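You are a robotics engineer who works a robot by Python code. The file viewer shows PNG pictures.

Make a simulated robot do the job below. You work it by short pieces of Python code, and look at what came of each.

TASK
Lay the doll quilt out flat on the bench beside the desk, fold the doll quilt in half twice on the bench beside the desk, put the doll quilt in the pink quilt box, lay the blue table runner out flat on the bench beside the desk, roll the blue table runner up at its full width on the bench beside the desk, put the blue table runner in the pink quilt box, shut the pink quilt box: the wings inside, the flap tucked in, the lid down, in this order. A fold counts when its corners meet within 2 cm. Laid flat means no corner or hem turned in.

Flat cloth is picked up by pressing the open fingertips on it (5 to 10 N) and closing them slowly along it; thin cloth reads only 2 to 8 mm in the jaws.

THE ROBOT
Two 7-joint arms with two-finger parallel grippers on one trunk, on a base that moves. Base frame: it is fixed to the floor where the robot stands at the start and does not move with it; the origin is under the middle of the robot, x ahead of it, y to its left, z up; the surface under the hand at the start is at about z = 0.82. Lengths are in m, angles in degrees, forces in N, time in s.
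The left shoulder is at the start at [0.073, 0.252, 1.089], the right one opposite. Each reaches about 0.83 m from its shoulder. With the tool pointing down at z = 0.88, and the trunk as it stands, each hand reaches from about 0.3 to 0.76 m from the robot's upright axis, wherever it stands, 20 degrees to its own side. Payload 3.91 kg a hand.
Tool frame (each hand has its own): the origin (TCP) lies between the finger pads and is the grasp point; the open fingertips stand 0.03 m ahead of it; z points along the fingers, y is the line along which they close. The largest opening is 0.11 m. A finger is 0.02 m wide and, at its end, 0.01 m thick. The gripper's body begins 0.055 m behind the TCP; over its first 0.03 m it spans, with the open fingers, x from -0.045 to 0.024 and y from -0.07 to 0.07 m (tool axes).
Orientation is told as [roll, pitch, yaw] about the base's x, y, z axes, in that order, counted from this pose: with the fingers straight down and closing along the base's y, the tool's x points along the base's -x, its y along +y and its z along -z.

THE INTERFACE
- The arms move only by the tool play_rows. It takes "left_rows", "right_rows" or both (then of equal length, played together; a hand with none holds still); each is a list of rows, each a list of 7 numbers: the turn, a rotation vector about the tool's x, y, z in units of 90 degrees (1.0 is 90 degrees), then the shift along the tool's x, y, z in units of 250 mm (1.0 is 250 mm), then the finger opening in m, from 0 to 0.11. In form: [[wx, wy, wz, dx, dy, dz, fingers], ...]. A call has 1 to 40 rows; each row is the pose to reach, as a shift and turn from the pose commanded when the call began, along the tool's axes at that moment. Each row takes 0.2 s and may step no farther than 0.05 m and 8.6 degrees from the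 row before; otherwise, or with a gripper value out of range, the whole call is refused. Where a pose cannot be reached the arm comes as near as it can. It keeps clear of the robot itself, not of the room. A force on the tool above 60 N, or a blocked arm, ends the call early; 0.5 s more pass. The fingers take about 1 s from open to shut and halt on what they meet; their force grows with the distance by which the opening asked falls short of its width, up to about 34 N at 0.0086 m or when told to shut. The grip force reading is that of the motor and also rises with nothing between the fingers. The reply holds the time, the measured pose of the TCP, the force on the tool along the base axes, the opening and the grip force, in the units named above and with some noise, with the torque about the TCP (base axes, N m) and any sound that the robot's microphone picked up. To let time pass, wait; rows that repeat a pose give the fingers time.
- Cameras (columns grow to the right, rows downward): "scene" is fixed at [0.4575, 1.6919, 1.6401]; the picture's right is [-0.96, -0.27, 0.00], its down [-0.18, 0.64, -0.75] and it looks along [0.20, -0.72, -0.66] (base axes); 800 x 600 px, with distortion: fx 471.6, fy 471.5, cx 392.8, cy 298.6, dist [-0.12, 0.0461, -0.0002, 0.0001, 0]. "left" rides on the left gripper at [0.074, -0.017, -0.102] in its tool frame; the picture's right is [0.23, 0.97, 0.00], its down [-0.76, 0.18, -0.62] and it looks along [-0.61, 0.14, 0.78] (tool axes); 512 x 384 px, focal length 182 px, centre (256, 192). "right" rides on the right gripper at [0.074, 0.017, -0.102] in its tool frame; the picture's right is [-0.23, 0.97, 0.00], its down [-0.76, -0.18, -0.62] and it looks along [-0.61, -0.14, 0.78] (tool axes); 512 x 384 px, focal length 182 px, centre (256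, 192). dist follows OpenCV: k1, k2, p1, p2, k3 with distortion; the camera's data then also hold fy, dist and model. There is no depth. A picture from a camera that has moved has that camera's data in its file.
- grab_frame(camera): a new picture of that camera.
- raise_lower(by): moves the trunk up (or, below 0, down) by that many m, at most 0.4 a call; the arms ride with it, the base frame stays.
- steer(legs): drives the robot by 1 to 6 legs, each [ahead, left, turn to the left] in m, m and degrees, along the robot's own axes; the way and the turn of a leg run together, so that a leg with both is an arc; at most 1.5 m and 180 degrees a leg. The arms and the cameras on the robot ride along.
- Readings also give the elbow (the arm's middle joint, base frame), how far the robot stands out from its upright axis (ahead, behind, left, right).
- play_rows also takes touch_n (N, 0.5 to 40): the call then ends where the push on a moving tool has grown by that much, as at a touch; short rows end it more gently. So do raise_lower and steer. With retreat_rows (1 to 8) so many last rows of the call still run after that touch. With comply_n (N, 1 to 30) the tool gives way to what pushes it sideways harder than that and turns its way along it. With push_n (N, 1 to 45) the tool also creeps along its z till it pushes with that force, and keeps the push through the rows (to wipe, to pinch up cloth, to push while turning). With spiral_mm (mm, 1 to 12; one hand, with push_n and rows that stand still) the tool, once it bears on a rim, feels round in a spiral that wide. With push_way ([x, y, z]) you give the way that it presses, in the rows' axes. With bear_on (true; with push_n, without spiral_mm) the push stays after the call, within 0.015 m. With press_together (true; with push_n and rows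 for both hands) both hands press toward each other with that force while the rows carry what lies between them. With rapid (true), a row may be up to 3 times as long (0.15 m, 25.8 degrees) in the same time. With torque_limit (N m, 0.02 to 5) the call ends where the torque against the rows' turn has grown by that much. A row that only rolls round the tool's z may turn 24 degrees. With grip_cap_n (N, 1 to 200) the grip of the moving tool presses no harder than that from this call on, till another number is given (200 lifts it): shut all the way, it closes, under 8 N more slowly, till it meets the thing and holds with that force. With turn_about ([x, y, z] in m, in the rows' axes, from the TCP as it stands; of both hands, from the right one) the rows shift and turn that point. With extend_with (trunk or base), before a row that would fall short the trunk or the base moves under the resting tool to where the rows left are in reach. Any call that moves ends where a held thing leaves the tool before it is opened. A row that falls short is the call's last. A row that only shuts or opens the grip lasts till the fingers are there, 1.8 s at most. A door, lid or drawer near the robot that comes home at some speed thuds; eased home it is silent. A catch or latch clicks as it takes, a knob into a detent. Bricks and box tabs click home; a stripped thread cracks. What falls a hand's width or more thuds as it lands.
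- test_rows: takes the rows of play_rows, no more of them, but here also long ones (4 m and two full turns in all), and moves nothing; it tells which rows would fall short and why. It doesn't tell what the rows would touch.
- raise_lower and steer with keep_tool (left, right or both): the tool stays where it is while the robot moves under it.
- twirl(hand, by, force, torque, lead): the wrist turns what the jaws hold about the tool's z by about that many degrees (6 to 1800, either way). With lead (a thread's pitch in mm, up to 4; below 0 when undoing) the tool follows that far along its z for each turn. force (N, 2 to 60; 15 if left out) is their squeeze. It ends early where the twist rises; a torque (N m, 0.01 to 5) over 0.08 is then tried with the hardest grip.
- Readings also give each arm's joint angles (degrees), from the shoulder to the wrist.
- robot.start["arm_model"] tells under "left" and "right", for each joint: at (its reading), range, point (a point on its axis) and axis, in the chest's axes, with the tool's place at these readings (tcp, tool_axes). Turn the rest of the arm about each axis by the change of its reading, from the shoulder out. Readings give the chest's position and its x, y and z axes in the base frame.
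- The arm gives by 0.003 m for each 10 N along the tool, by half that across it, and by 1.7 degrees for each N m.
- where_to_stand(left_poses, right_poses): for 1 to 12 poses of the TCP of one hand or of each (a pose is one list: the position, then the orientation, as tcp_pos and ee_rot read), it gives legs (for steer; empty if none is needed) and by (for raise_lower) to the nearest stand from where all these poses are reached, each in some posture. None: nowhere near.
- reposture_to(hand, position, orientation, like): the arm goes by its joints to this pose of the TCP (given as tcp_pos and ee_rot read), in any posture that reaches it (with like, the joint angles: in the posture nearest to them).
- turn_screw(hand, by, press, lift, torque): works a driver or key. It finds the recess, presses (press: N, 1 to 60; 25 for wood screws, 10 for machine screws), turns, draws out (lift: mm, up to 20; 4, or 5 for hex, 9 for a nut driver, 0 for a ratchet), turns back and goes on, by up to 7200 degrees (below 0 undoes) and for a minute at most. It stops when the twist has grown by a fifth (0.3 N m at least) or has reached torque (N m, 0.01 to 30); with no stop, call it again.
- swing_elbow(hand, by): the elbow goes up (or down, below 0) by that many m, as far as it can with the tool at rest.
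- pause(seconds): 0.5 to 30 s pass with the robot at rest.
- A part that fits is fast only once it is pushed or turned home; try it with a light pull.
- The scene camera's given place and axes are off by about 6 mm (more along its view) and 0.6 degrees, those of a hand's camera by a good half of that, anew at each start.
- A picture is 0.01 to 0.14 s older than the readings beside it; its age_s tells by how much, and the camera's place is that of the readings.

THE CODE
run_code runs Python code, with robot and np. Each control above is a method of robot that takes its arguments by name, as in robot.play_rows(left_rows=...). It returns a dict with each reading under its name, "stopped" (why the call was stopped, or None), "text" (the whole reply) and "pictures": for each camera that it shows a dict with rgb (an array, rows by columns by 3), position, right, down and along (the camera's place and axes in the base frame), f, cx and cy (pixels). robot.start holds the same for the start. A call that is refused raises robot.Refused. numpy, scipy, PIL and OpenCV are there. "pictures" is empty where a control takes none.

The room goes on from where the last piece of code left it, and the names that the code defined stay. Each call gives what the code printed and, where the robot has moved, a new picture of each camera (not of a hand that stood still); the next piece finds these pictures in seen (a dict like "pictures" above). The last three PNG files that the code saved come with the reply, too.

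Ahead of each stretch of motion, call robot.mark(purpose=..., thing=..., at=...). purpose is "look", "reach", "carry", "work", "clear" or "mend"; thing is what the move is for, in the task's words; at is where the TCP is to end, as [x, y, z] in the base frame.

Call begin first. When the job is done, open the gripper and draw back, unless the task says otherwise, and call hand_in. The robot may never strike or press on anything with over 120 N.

Request:
begin()

```text
The code runs in /workdir/runs/start0.
time_s: 0.0
left_tcp_pos: [0.2418, 0.4681, 1.1609]
left_ee_rot: [0.1, -0.1, -0.1]
left_force: [-0.9, 0.9, 0.4]
left_moment: [0.0, -0.01, 0.0]
left_gripper_width: 0.1098
left_finger_force: 0.0
left_joint angles: [74.7, 128.8, -14.8, 118.4, 132.1, -104.6, 13.8]
left_elbow: [-0.0479, 0.5133, 1.2568]
right_tcp_pos: [0.4136, -0.1227, 1.1415]
right_ee_rot: [0.1, 0.1, 0.0]
right_force: [0.0, 0.0, -0.3]
right_moment: [-0.01, -0.01, 0.01]
right_gripper_width: 0.1099
right_finger_force: 0.1
right_joint angles: [137.5, 29.4, -66.8, 104.9, -65.4, 115.2, -95.8]
right_elbow: [0.3589, -0.3911, 1.1867]
trunk travel left (down, up): [-0.353, 0.161]
robot x, y, heading: [0.0002, -0.0011, 0.1]
stands out: [0.464, 0.305, 0.591, 0.463]
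chest position: [0.0556, -0.0001, 1.0989]
chest axes: [[0.8614, 0.0, -0.508], [0.0, 1.0, 0.0], [0.508, 0.0, 0.8614]]
at 0 s; pictures: scene, right, left
```

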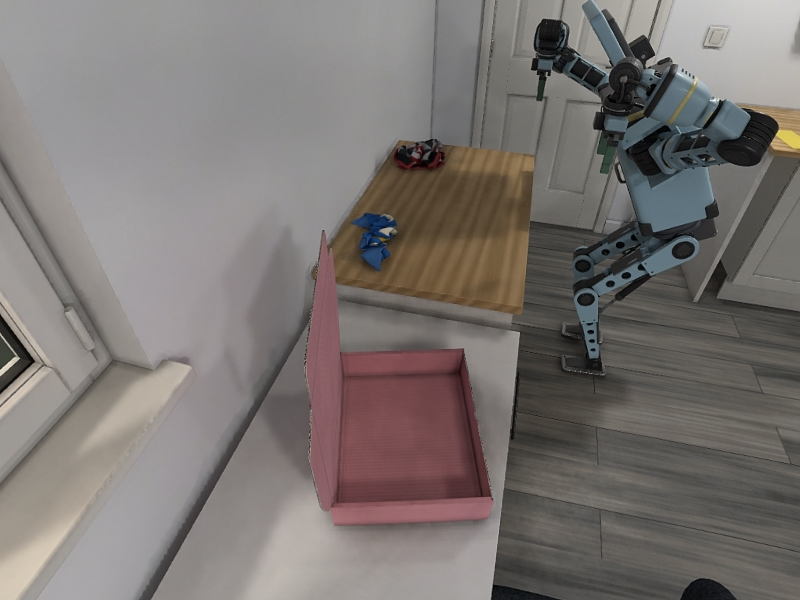

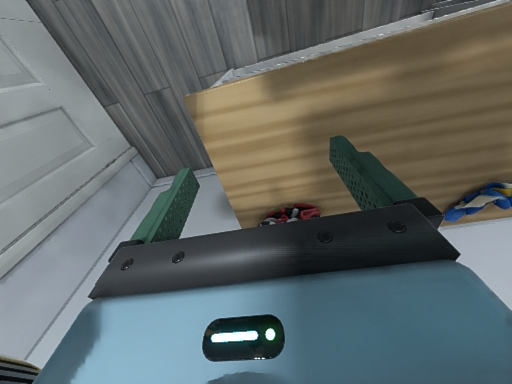

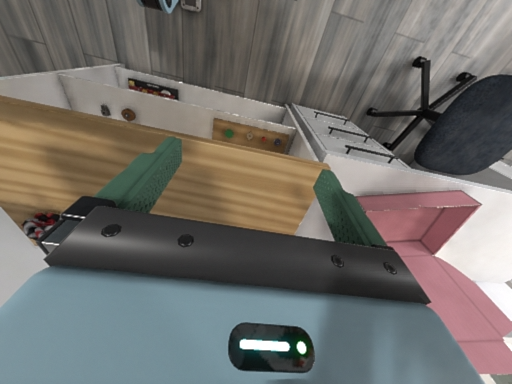

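```python
import numpy as np, cv2, json
from PIL import Image
st=robot.start
print(st.keys())
for k,v in st.items():
    if k not in('pictures','text'): print(k, v)
for k,p in st['pictures'].items():
    print(k,{a:b for a,b in p.items() if a!='rgb'})
im=st['pictures']['scene']['rgb']
Image.fromarray(im).crop((290,110,560,340)).resize((1350,1150),Image.LANCZOS).save('a.png')
Image.fromarray(im).crop((270,210,550,550)).resize((1120,1360),Image.LANCZOS).save('b.png')
```

```text
dict_keys(['stopped', 'text', 'time_s', 'left_tcp_pos', 'left_ee_rot', 'left_force', 'left_moment', 'left_gripper_width', 'left_finger_force', 'left_joint angles', 'left_elbow', 'right_tcp_pos', 'right_ee_rot', 'right_force', 'right_moment', 'right_gripper_width', 'right_finger_force', 'right_joint angles', 'right_elbow', 'trunk travel left (down, up)', 'robot x, y, heading', 'stands out', 'chest position', 'chest axes', 'pictures', 'arm_model'])
stopped None
time_s 0.0
left_tcp_pos [0.2418, 0.4681, 1.1609]
left_ee_rot [0.1, -0.1, -0.1]
left_force [-0.9, 0.9, 0.4]
left_moment [0.0, -0.01, 0.0]
left_gripper_width 0.1098
left_finger_force 0.0
left_joint angles [74.7, 128.8, -14.8, 118.4, 132.1, -104.6, 13.8]
left_elbow [-0.0479, 0.5133, 1.2568]
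right_tcp_pos [0.4136, -0.1227, 1.1415]
right_ee_rot [0.1, 0.1, 0.0]
right_force [0.0, 0.0, -0.3]
right_moment [-0.01, -0.01, 0.01]
right_gripper_width 0.1099
right_finger_force 0.1
right_joint angles [137.5, 29.4, -66.8, 104.9, -65.4, 115.2, -95.8]
right_elbow [0.3589, -0.3911, 1.1867]
trunk travel left (down, up) [-0.353, 0.161]
robot x, y, heading [0.0002, -0.0011, 0.1]
stands out [0.464, 0.305, 0.591, 0.463]
chest position [0.0556, -0.0001, 1.0989]
chest axes [[0.8614, 0.0, -0.508], [0.0, 1.0, 0.0], [0.508, 0.0, 0.8614]]
arm_model {'left': {'at': [74.69, 128.84, -14.77, 118.41, 132.07, -104.6, 13.79], 'range': [[-66.0, 170.0], [-23.0, 147.0], [-147.0, 147.0], [2.0, 144.0], [-164.0, 164.0], [-115.0, 115.0], [-172.0, 172.0]], 'point': [[0.02, 0.182, 0.0], [0.02, 0.252, 0.0], [-0.0404, 0.3298, 0.0165], [-0.1679, 0.516, 0.0815], [-0.1106, 0.5162, 0.1668], [0.0317, 0.4682, 0.3121], [0.0596, 0.4682, 0.2648]], 'axis': [[0.0, -1.0, 0.0], [0.2641, 0.0, 0.9645], [0.6049, -0.7789, -0.1657], [0.6591, 0.6065, -0.4447], [-0.6808, 0.2299, -0.6954], [-0.2044, -0.9714, -0.121], [-0.5089, -0.0001, 0.8608]], 'slides': [False, False, False, False, False, False, False], 'tcp': [0.1284, 0.4682, 0.1486], 'tool_axes': [[-0.8608, -0.0009, -0.5089], [-0.0008, 1.0, -0.0003], [0.5089, 0.0001, -0.8608]]}, 'right': {'at': [137.51, 29.4, -66.85, 104.91, -65.42, 115.16, -95.82], 'range': [[-66.0, 170.0], [-23.0, 147.0], [-147.0, 147.0], [2.0, 144.0], [-164.0, 164.0], [-115.0, 115.0], [-172.0, 172.0]], 'point': [[0.02, -0.182, 0.0], [0.02, -0.252, 0.0], [0.0788, -0.301, 0.0641], [0.2163, -0.3913, 0.2317], [0.22, -0.3109, 0.2956], [0.1914, -0.1228, 0.3818], [0.2194, -0.1228, 0.3345]], 'axis': [[0.0, -1.0, 0.0], [0.7374, 0.0, -0.6755], [0.5885, -0.4909, 0.6424], [-0.8083, -0.3425, 0.4788], [-0.1369, 0.9004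, 0.413], [-0.8569, 0.1015, -0.5053], [0.508, 0.0001, -0.8614]], 'slides': [False, False, False, False, False, False, False], 'tcp': [0.2879, -0.1228, 0.2182], 'tool_axes': [[-0.8614, 0.0, -0.508], [-0.0001, 1.0, 0.0001], [0.508, 0.0001, -0.8614]]}}
scene {'position': array([0.4575, 1.6919, 1.6401]), 'right': array([-0.9639, -0.2662,  0.    ]), 'down': array([-0.1758,  0.6366, -0.7509]), 'along': array([ 0.1999, -0.7238, -0.6605]), 'f': 471.6, 'cx': 392.8, 'cy': 298.6, 'fy': 471.5, 'dist': array([-1.20e-01,  4.61e-02, -2.00e-04,  1.00e-04,  0.00e+00]), 'model': 'radial', 'age_s': 0.033}
right {'position': array([ 0.3399, -0.1061,  1.244 ]), 'right': array([ 2.279e-01,  9.737e-01, -6.000e-04]), 'down': array([ 0.7615, -0.1779,  0.6233]), 'along': array([ 0.6068, -0.1425, -0.782 ]), 'f': 181.5, 'cx': 256.0, 'cy': 192.0, 'age_s': 0.016}
left {'position': array([0.1676, 0.4514, 1.2634]), 'right': array([-2.282e-01,  9.736e-01,  1.000e-04]), 'down': array([0.7606, 0.1783, 0.6244]), 'along': array([ 0.6079,  0.1425, -0.7812]), 'f': 181.5, 'cx': 256.0, 'cy': 192.0, 'age_s': 0.046}
at 0 s; pictures: a.png, b.png
```

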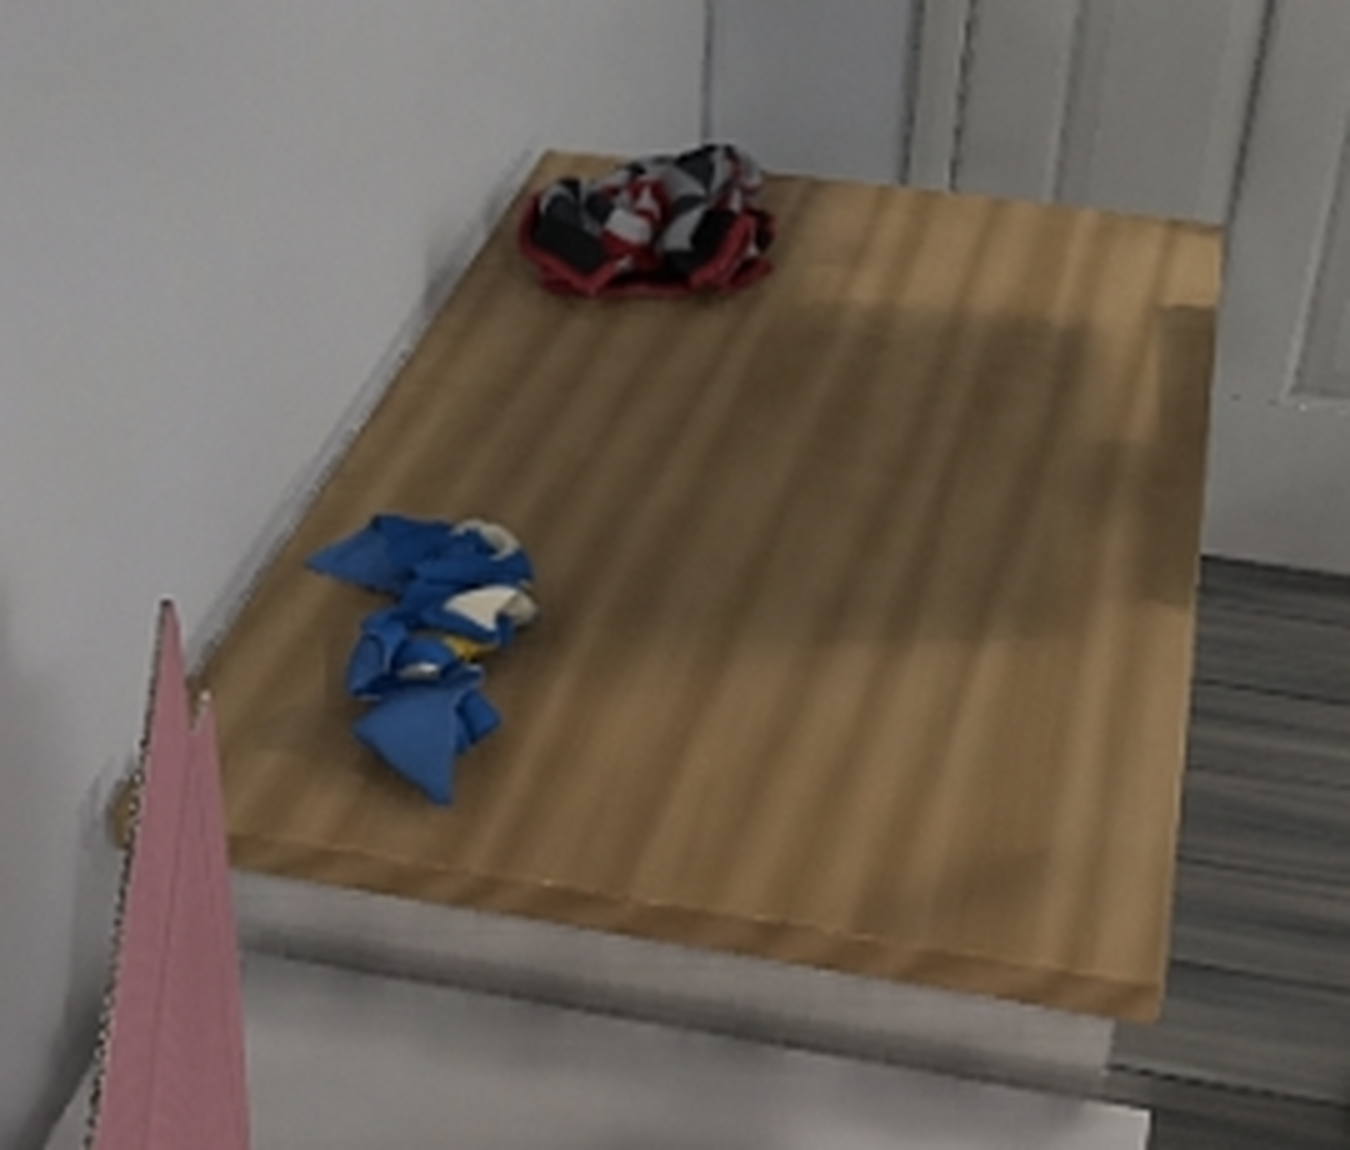

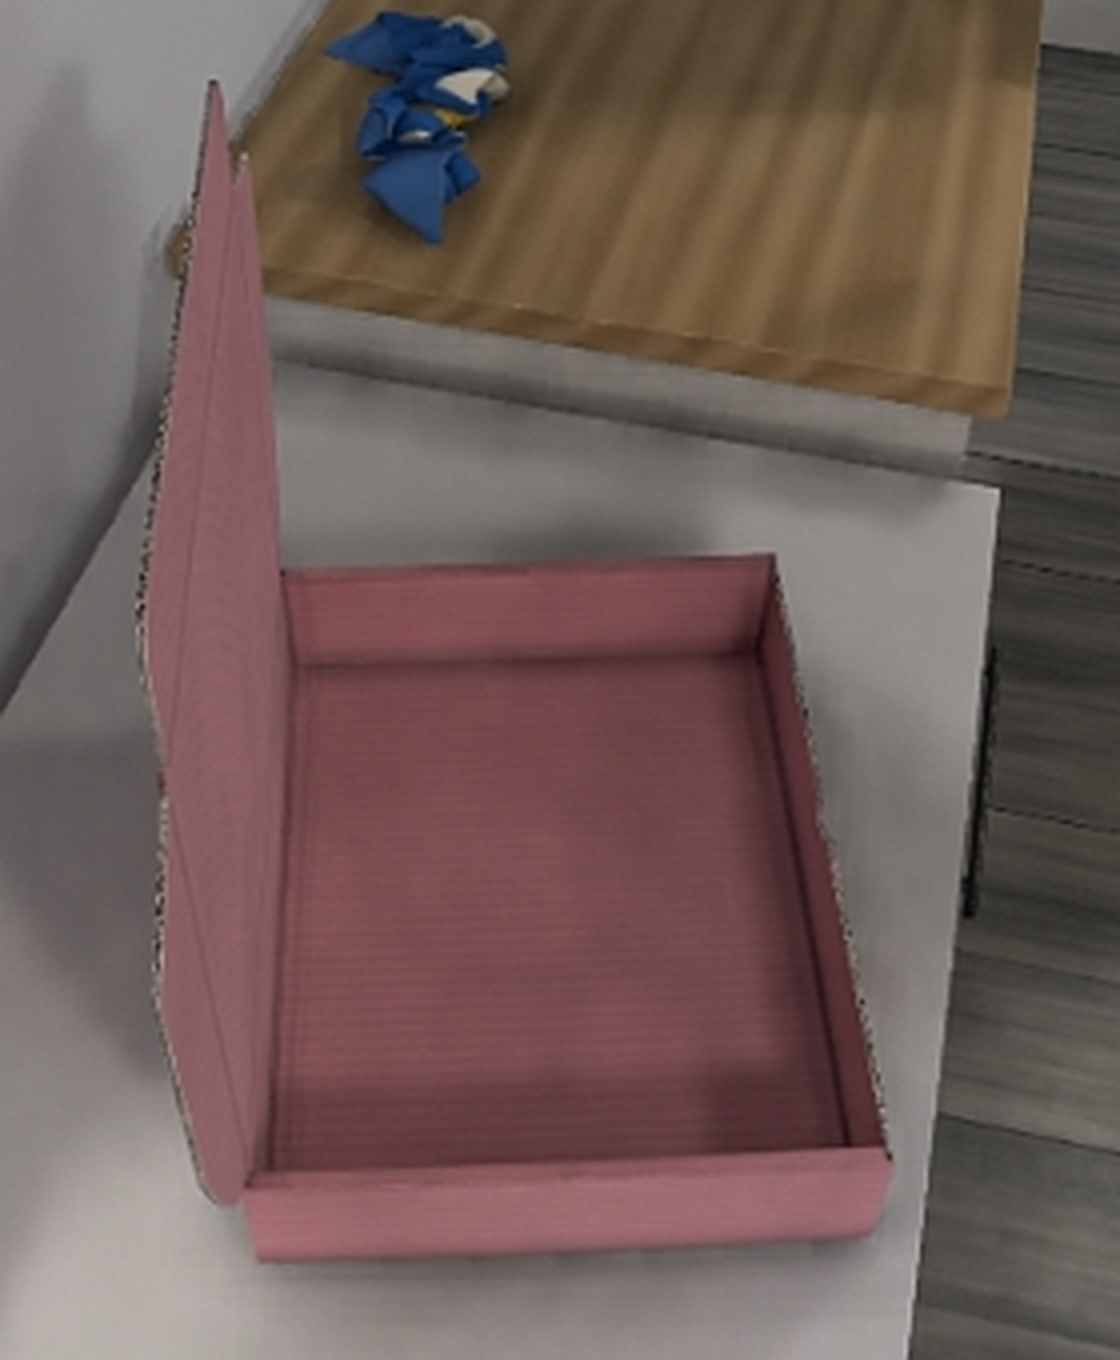

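```python
from scipy.spatial.transform import Rotation as Rot
def ray(p,u,v):
    fx=p['f']; fy=p.get('fy',fx)
    if 'dist' in p:
        K=np.array([[fx,0,p['cx']],[0,fy,p['cy']],[0,0,1.]])
        xy=cv2.undistortPointsIter(np.array([[[u,v]]],float),K,np.array(p['dist'],float),None,None,(3,50,1e-9))[0,0]
    else: xy=np.array([(u-p['cx'])/fx,(v-p['cy'])/fy])
    d=np.array(p['along'])+xy[0]*np.array(p['right'])+xy[1]*np.array(p['down'])
    return np.array(p['position'],float),d/np.linalg.norm(d)
def onz(p,u,v,z):
    o,d=ray(p,u,v); return o+d*(z-o[2])/d[2]
def proj(p,P):
    P=np.atleast_2d(P)-np.array(p['position'])
    X=P@np.array(p['right']);Y=P@np.array(p['down']);Z=P@np.array(p['along'])
    Z=np.where(Z<1e-3,1e-3,Z)
    x=X/Z;y=Y/Z
    if 'dist' in p:
        k1,k2,p1,p2,k3=p['dist'];r2=x*x+y*y
        f=1+k1*r2+k2*r2*r2+k3*r2**3
        x,y=x*f+2*p1*x*y+p2*(r2+2*x*x),y*f+p1*(r2+2*y*y)+2*p2*x*y
    return np.stack([p['cx']+p['f']*x,p['cy']+p.get('fy',p['f'])*y],1)
def tri(obs):
    A=np.zeros((3,3));b=np.zeros(3);rs=[]
    for p,u,v in obs:
        o,d=ray(p,u,v);M=np.eye(3)-np.outer(d,d);A+=M;b+=M@o;rs.append((o,M))
    X=np.linalg.solve(A,b)
    return X,[round(float(np.linalg.norm(M@(X-o))),4) for o,M in rs]
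def crop(p,box,s,name,grid=True,gain=1.0):
    im=Image.fromarray(p['rgb']).crop(box); im=im.resize((im.width*s,im.height*s),Image.BICUBIC)
    a=np.clip(np.array(im).astype(float)*gain,0,255).astype(np.uint8).copy()
    if grid:
        step=20 if s>=3 else 50
        if s>=8: step=10
        for u in range((box[0]//step+1)*step,box[2],step):
            x=int((u-box[0]+.5)*s); cv2.line(a,(x,0),(x,10),(255,255,0),1); cv2.putText(a,str(u),(x-12,22),0,0.4,(255,255,0),1)
        for v in range((box[1]//step+1)*step,box[3],step):
            y=int((v-box[1]+.5)*s); cv2.line(a,(0,y),(10,y),(255,255,0),1); cv2.putText(a,str(v),(12,y+4),0,0.4,(255,255,0),1)
    Image.fromarray(a).save(name)
def ortho(p,x0,x1,y0,y1,z,name=None,res=0.001,gain=1.0,grid=0.05,pts=None):
    # picture: up=+x, left=+y
    xs=np.arange(x1,x0,-res);ys=np.arange(y1,y0,-res)
    Y,X=np.meshgrid(ys,xs)
    uv=proj(p,np.stack([X.ravel(),Y.ravel(),np.full(X.size,z)],1)).reshape(X.shape+(2,)).astype(np.float32)
    a=cv2.remap(p['rgb'],uv[...,0],uv[...,1],cv2.INTER_CUBIC)
    a=np.clip(a.astype(float)*gain,0,255).astype(np.uint8).copy()
    if grid:
        o=a.copy()
        for x in np.arange(np.ceil(x0/grid)*grid,x1,grid):
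            r=int(round((x1-x)/res)); cv2.line(o,(0,r),(a.shape[1],r),(0,255,255),1)
        for y in np.arange(np.ceil(y0/grid)*grid,y1,grid):
            c=int(round((y1-y)/res)); cv2.line(o,(c,0),(c,a.shape[0]),(0,255,255),1)
        a=cv2.addWeighted(a,.8,o,.2,0)
        for x in np.arange(np.ceil(x0/grid)*grid,x1,grid):
            cv2.putText(a,'%.2f'%x,(2,int(round((x1-x)/res))-2),0,0.4,(255,255,0),1)
        for y in np.arange(np.ceil(y0/grid)*grid,y1,grid):
            cv2.putText(a,'%.2f'%y,(int(round((y1-y)/res))+2,12),0,0.4,(255,255,0),1)
    if pts is not None:
        for q in pts: cv2.drawMarker(a,(int(round((y1-q[1])/res)),int(round((x1-q[0])/res))),(0,255,0),cv2.MARKER_CROSS,12,1)
    if name: Image.fromarray(a).save(name)
    return a
S0=st['pictures']['scene'];R0=st['pictures']['right'];L0=st['pictures']['left']
np.set_printoptions(precision=4,suppress=True)
print('bench corner near right',tri([(S0,534.5,155.5),(R0,185,96)]))
print('bench corner near left',tri([(S0,522.5,307),(L0,330,165)]))
print('desk corner',tri([(S0,519.5,332),(L0,326,153)]))
print('box front corner',tri([(S0,464,348.5),(L0,352,196)]))
print('box front corner2',tri([(S0,492.5,497.5),(L0,481,205)]))
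for uv in [(399,140),(534.5,155.5),(522.5,307),(312,273)]: print(onz(S0,*uv,0.82))
ortho(S0,0.25,1.05,-0.5,0.7,0.82,'a.png',gain=1.3)
crop(L0,(256,60,512,384),4,'b.png')
crop(R0,(150,0,512,260),4,'c.png')
```

```text
bench corner near right (array([ 0.3809, -0.2763,  0.8014]), [0.0047, 0.0047])
bench corner near left (array([0.3733, 0.7192, 0.808 ]), [0.0035, 0.0035])
desk corner (array([0.369 , 0.7322, 0.7298]), [0.0063, 0.0063])
box front corner (array([0.4954, 0.8761, 0.7706]), [0.0037, 0.0037])
box front corner2 (array([0.391 , 1.2703, 0.8211]), [0.0046, 0.0046])
[ 0.9582 -0.2224  0.82  ]
[ 0.3781 -0.2307  0.82  ]
[0.3714 0.7353 0.82  ]
[0.9542 0.7485 0.82  ]
at 0 s; pictures: a.png, b.png, c.png
```

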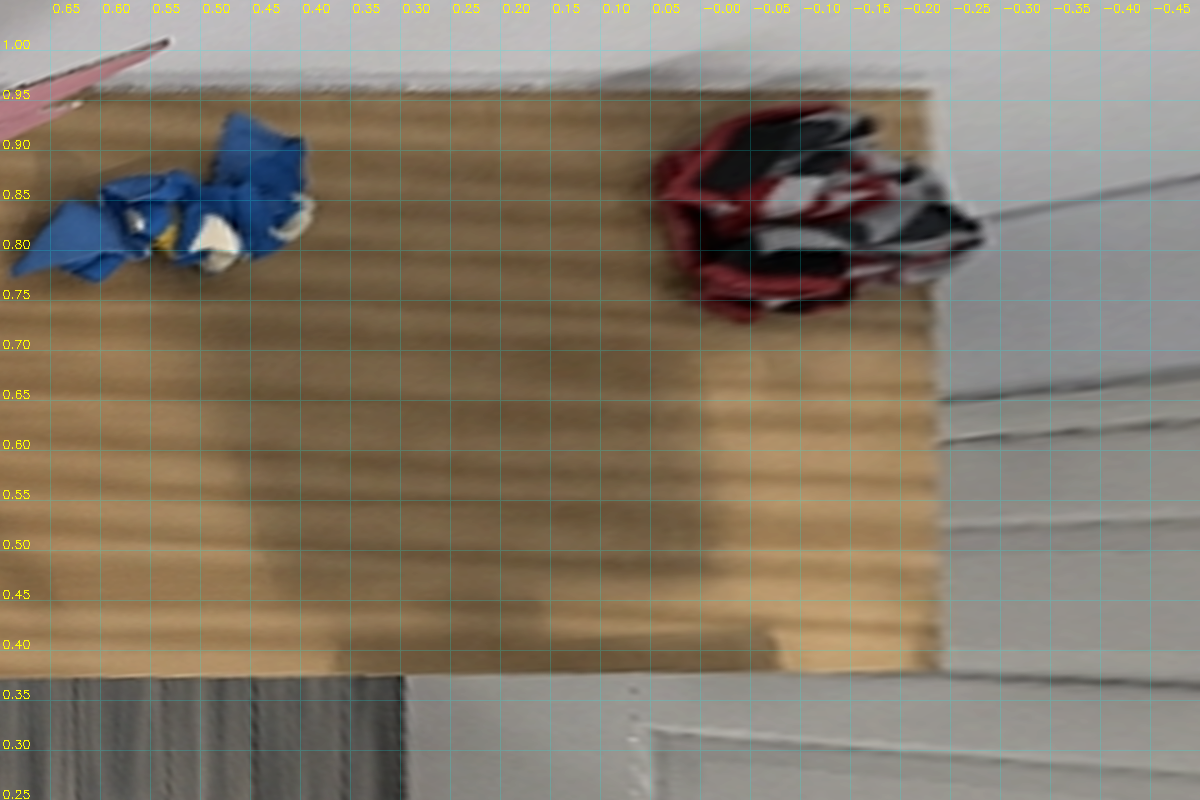

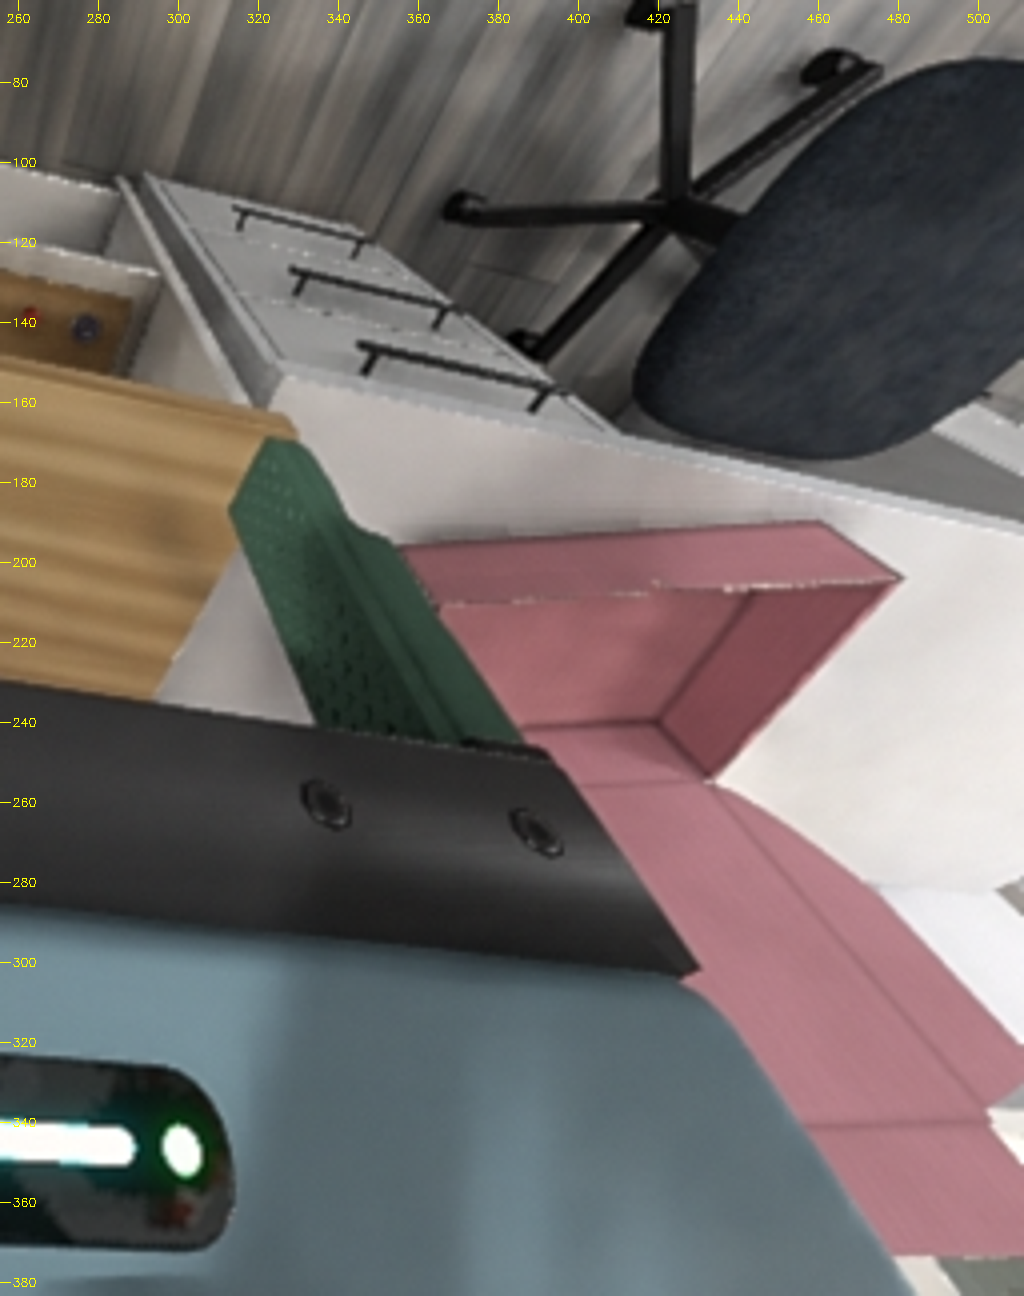

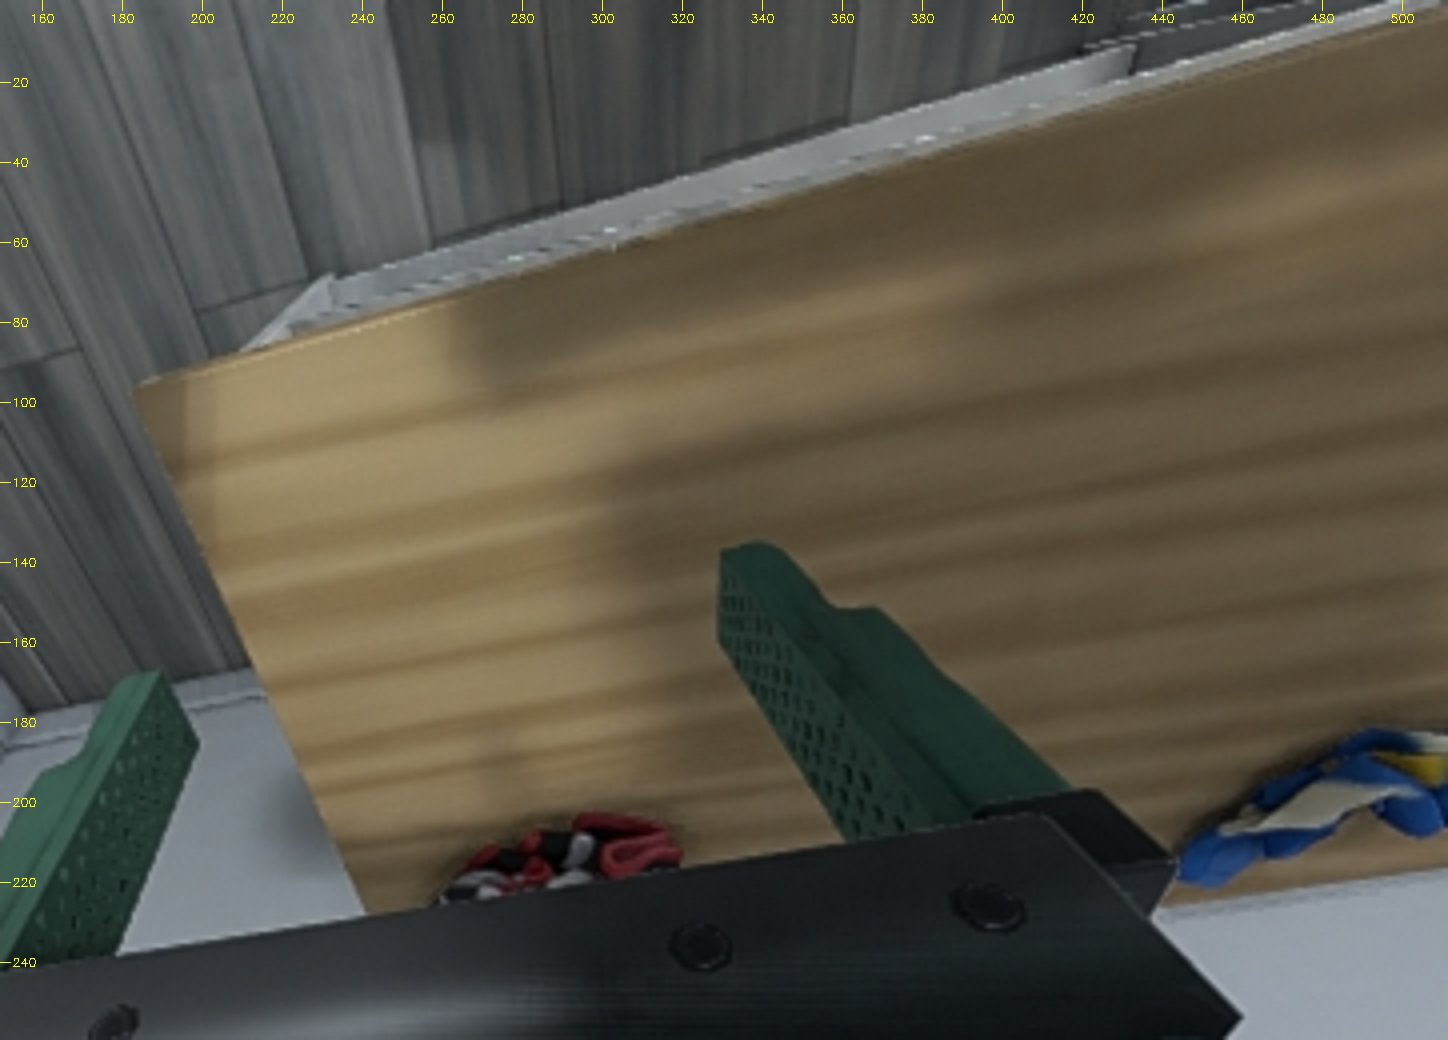

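```python
RD=np.diag([-1.,1,-1])
def RM(rpy): return Rot.from_euler('xyz',rpy,degrees=True).as_matrix()@RD
def RPY(R): return Rot.from_matrix(R@RD).as_euler('xyz',degrees=True)
def TOOL(z,y):
    z=np.array(z,float);z/=np.linalg.norm(z);y=np.array(y,float);y-=z*(y@z);y/=np.linalg.norm(y)
    return np.stack([np.cross(y,z),y,z],1)
def asR(o):
    o=np.array(o,float); return o if o.shape==(3,3) else RM(o)
last=st; CMD={}
def sync(r,hands=('left','right')):
    for h in hands:
        g=CMD[h][2] if h in CMD else 0.11
        CMD[h]=(np.array(r[h+'_tcp_pos'],float),RM(r[h+'_ee_rot']),g)
sync(st)
def show(r,full=False):
    print('t',r.get('time_s'),'stopped:',r.get('stopped'))
    for h in('left','right'):
        if h+'_tcp_pos' in r: print(' ',h,r[h+'_tcp_pos'],r[h+'_ee_rot'],'F',r[h+'_force'],'w',r[h+'_gripper_width'],'gf',r[h+'_finger_force'],'q',r[h+'_joint angles'])
    known=('time_s','left_','right_','trunk travel','robot x','stands out','chest')
    for l in r['text'].split('\n'):
        if full or not l.startswith(known): print('  |',l)
def torows(h,poses):
    p0,R0_,_=CMD[h];rows=[]
    for p,R,g in poses:
        w=Rot.from_matrix(R0_.T@R).as_rotvec(degrees=True)/90
        rows.append([*map(float,w),*map(float,R0_.T@(np.array(p)-p0)/0.25),float(np.clip(g,0,0.11))])
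    return rows
def dense(h,wps,start=None,smooth=True):
    # wps: (pos, ori or None, grip or None); gives a finely sampled path with rounded corners
    P=[start or CMD[h]]
    for w in wps:
        w=list(w)+[None]*(3-len(w))
        P.append((P[-1][0] if w[0] is None else np.array(w[0],float),P[-1][1] if w[1] is None else asR(w[1]),P[-1][2] if w[2] is None else w[2]))
    return P
def lerp(a,b,t):
    rv=Rot.from_matrix(a[1].T@b[1]).as_rotvec()
    return (a[0]+(b[0]-a[0])*t,a[1]@Rot.from_rotvec(rv*t).as_matrix(),a[2]+(b[2]-a[2])*t)
def seglen(a,b,v,w):
    return max(np.linalg.norm(b[0]-a[0])/v,np.degrees(np.linalg.norm(Rot.from_matrix(a[1].T@b[1]).as_rotvec()))/w,abs(a[2]-b[2])/0.03,1e-6)
def plan(left=None,right=None,v=0.035,w=7.0,hold=0):
    Ps={h:dense(h,x) for h,x in(('left',left),('right',right)) if x is not None}
    out={h:[] for h in Ps}
    if len(Ps)==2 and len(Ps['left'])==len(Ps['right']) or len(Ps)==1:
        m=len(next(iter(Ps.values())))-1
        vs=v if np.ndim(v) else [v]*m
        for i in range(m):
            n=int(np.ceil(max(seglen(P[i],P[i+1],vs[i],w) for P in Ps.values())-1e-9))
            for h,P in Ps.items(): out[h]+=[lerp(P[i],P[i+1],(k+1)/n) for k in range(n)]
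    else:
        for h,P in Ps.items():
            for i in range(len(P)-1):
                n=int(np.ceil(seglen(P[i],P[i+1],v,w)-1e-9)); out[h]+=[lerp(P[i],P[i+1],(k+1)/n) for k in range(n)]
        N=max(len(o) for o in out.values())
        for h in out: out[h]+=[out[h][-1]]*(N-len(out[h]))
    for h in out: out[h]+=[out[h][-1]]*hold
    return out
def test(pl):
    N=len(next(iter(pl.values())))
    idx=list(range(N)) if N<=40 else sorted(set(np.linspace(0,N-1,40).astype(int)))
    r=robot.test_rows(**{h+'_rows':torows(h,[pl[h][i] for i in idx]) for h in pl})
    print('N',N,r['text']); return r
def play(pl,quiet=False,**kw):
    global last
    N=len(next(iter(pl.values())))
    nch=int(np.ceil(N/40)); L=int(np.ceil(N/nch))
    for i in range(0,N,L):
        r=robot.play_rows(**{h+'_rows':torows(h,pl[h][i:i+L]) for h in pl},**kw); last=r
        for h in pl:
            e=pl[h][min(i+L,N)-1]
            CMD[h]=e
            if r['stopped'] or 'push_n' in kw or 'comply_n' in kw or np.linalg.norm(e[0]-r[h+'_tcp_pos'])>0.008:
                if not r['stopped'] and 'push_n' not in kw: print('off',h,np.array(r[h+'_tcp_pos'])-e[0])
                sync(r,[h])
        if r['stopped']: break
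    if not quiet: show(r)
    return r
def go(left=None,right=None,v=0.035,w=7.0,hold=0,quiet=False,**kw):
    return play(plan(left,right,v,w,hold),quiet=quiet,**kw)
def steer(legs,**kw):
    global last
    r=robot.steer(legs=legs,**kw);last=r;sync(r);show(r);print(r['robot x, y, heading'],r['stands out']);return r
def lift(by,**kw):
    global last
    r=robot.raise_lower(by=by,**kw);last=r;sync(r);show(r);print(r['chest position'],r['chest axes'],r['trunk travel left (down, up)']);return r
def grab(c):
    return robot.grab_frame(camera=c)['pictures'][c]
def ony(p,u,v,y):
    o,d=ray(p,u,v); return o+d*(y-o[1])/d[1]
def onx(p,u,v,x):
    o,d=ray(p,u,v); return o+d*(x-o[0])/d[0]
print('knee',ony(S0,573,297,0.12),ony(S0,573,262,-0.1),'toe',onz(S0,560,362,0),onz(S0,561,330,0))
crop(S0,(520,0,800,400),3,'a.png')
print(robot.where_to_stand(right_poses=[[0.84,-0.05,0.86,0,0,0],[0.5,0.0,0.85,0,0,0]],left_poses=[[0.84,0.4,0.86,0,0,0],[0.45,0.4,0.85,0,0,0]])['text'])
```

```text
knee [0.1274 0.12   0.3932] [ 0.1285 -0.1     0.4126] toe [ 0.0885  0.1174 -0.    ] [ 0.0859 -0.1     0.    ]
legs: None
by: None
at 0 s; pictures: scene, a.png
```

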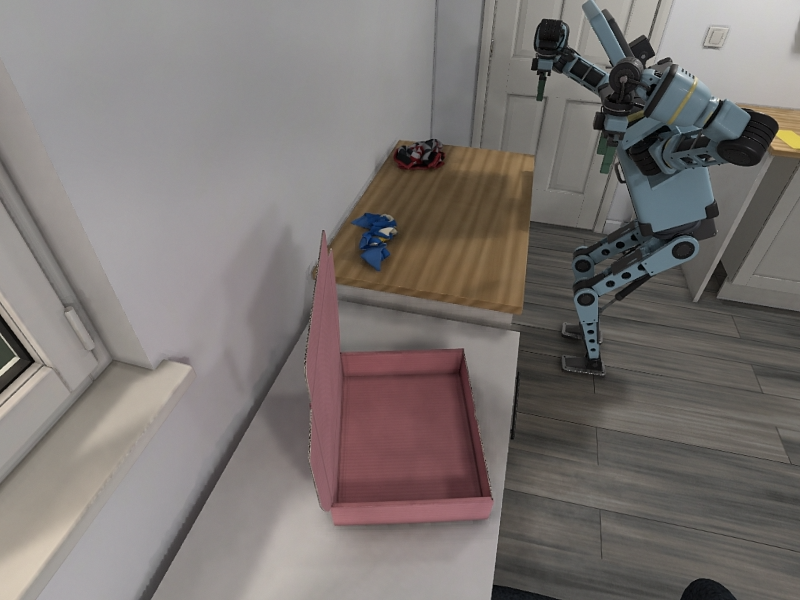

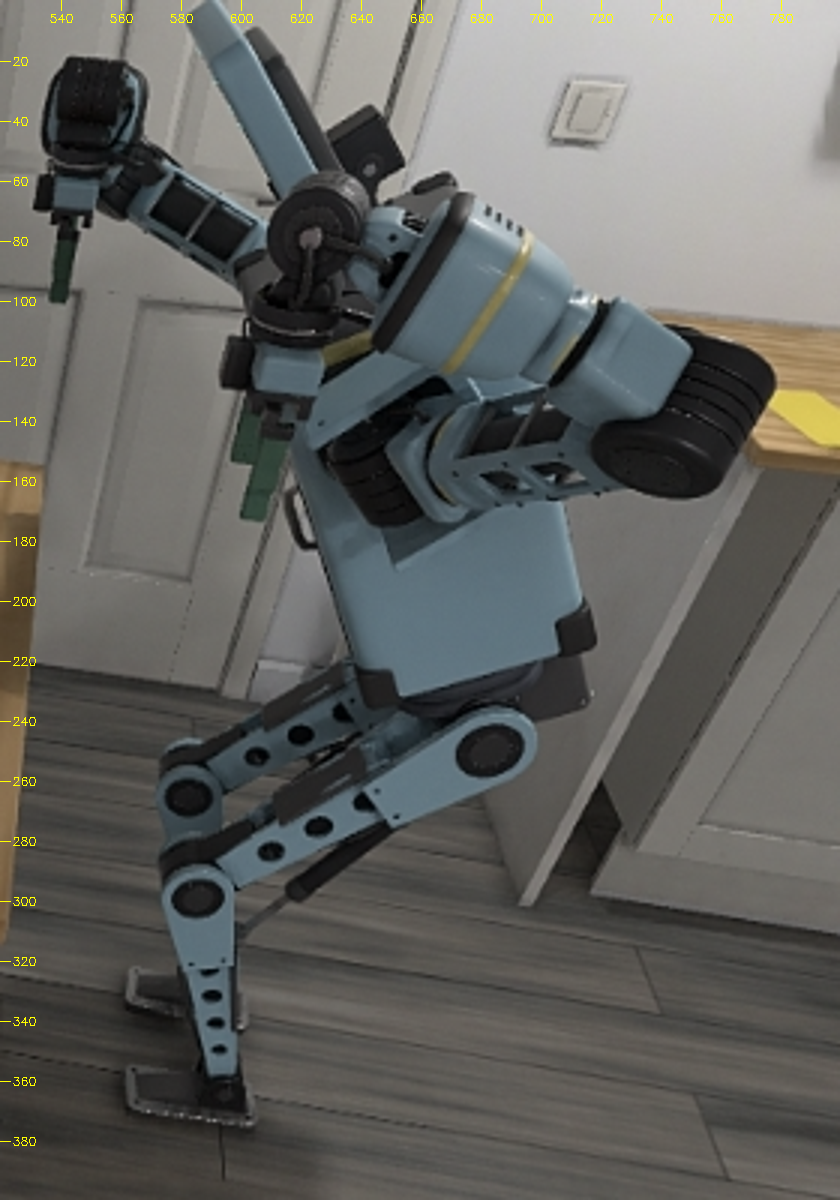

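```python
AM=st['arm_model']
def fk(h,q,r=None,pts=False):
    r=r or last;m=AM[h];R=np.eye(3);t=np.zeros(3);J=[]
    C=np.array(r['chest axes']).T;c=np.array(r['chest position'])
    for i in range(7):
        a=np.array(m['axis'][i]);a=a/np.linalg.norm(a);p=np.array(m['point'][i])
        J.append(c+C@(R@p+t))
        Ri=Rot.from_rotvec(a*np.radians(q[i]-m['at'][i])).as_matrix()
        t=t+R@(p-Ri@p);R=R@Ri
    P=c+C@(R@np.array(m['tcp'])+t);Rt=C@R@np.array(m['tool_axes']).T
    return (P,Rt,np.array(J)) if pts else (P,Rt)
print(fk('right',st['right_joint angles'],pts=True))
robot.mark(purpose='reach',thing='doll quilt',at=[0.554,0.007,1.14])
r=steer([[0.14,0.13,0]])
R1=grab('right');L1=grab('left');S1=grab('scene')
```

```text
(array([ 0.4144, -0.123 ,  1.1408]), array([[-1.0001,  0.0001, -0.0002],
       [ 0.0001,  1.    ,  0.0002],
       [ 0.0002,  0.0003, -1.0001]]), array([[ 0.0728, -0.1821,  1.0887],
       [ 0.0728, -0.2521,  1.0887],
       [ 0.156 , -0.3011,  1.1141],
       [ 0.3596, -0.3914,  1.1886],
       [ 0.3953, -0.311 ,  1.2418],
       [ 0.4144, -0.123 ,  1.3307],
       [ 0.4145, -0.123 ,  1.2758]]))
t 6.0 stopped: stopped in leg 1: the robot was blocked (the scanner: something stands in the base's way); the commanded pose is now the measured one
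  left [0.3637, 0.5824, 1.1615] [0.1, -0.1, -0.1] F [-0.4, 0.6, -0.5] w 0.1098 gf 0.0 q [74.7, 128.8, -14.8, 118.4, 132.1, -104.6, 13.8]
  right [0.5367, -0.009, 1.1404] [0.1, 0.1, 0.0] F [-0.6, 0.4, 0.5] w 0.1099 gf 0.2 q [137.5, 29.4, -66.8, 104.9, -65.4, 115.2, -95.8]
  | stops so far: 1
  | stopped in leg 1: the robot was blocked (the scanner: something stands in the base's way); the commanded pose is now the measured one
[0.1217, 0.1132, -0.0] [0.464, 0.305, 0.591, 0.463]
at 6 s; pictures: scene, right, left
```

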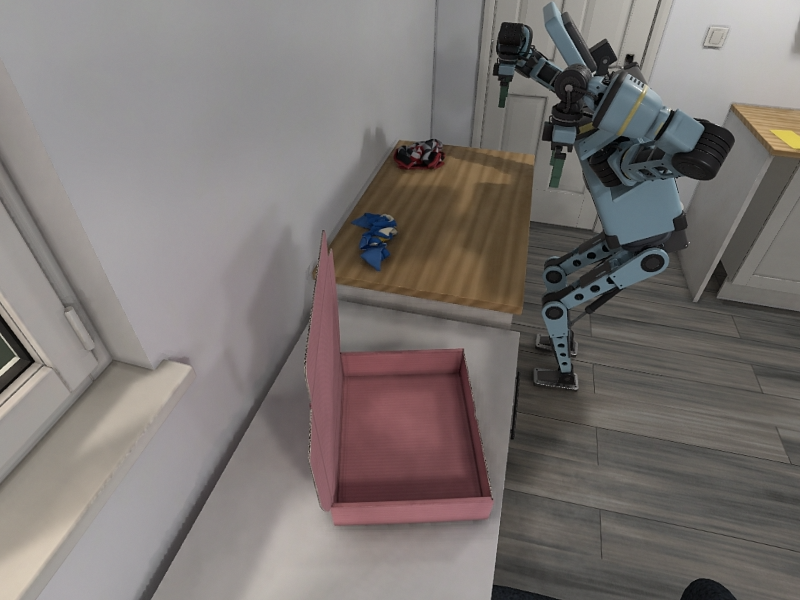

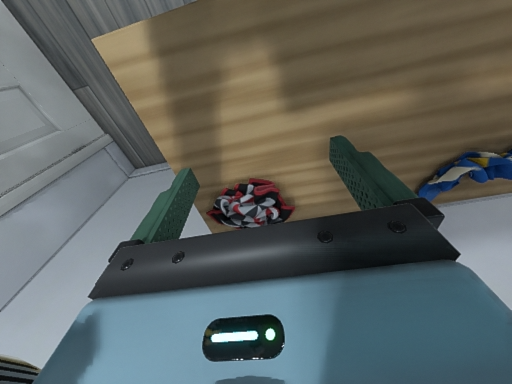

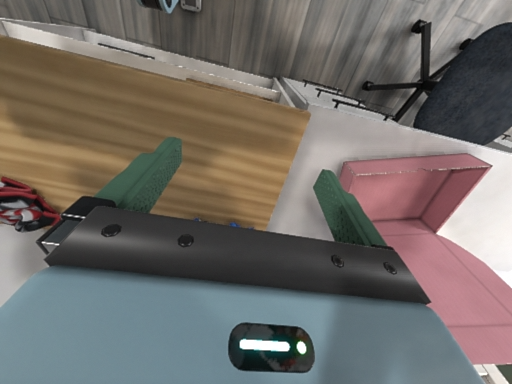

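```python
pl=plan(right=[([0.77,-0.06,0.99],[0,-10,0],0.11)])
test(pl)
robot.mark(purpose='reach',thing='doll quilt',at=[0.77,-0.06,0.99])
r=play(pl)
R2=grab('right')
crop(R2,(130,40,380,240),5,'a.png',gain=1.4)
crop(R1,(190,160,320,240),9,'b.png',gain=1.4)
crop(S1,(385,130,455,180),14,'c.png',gain=1.6)
```

```text
N 9 every row is in reach
t 8.2 stopped: None
  left [0.3638, 0.5824, 1.1615] [0.1, -0.1, -0.1] F [-0.4, -0.2, 0.6] w 0.1098 gf 0.0 q [74.7, 129.0, -14.4, 118.1, 132.3, -104.9, 13.7]
  right [0.7714, -0.0586, 0.9905] [-0.4, -9.8, 0.1] F [-0.3, 0.3, 0.2] w 0.1099 gf 0.0 q [131.8, 25.7, -92.7, 71.1, -88.4, 88.6, -134.8]
  | right joints allow a turn about the tool's z of: [300.0, -30.0]
  | stops so far: 1
at 8 s; pictures: scene, right, a.png, b.png, c.png
```

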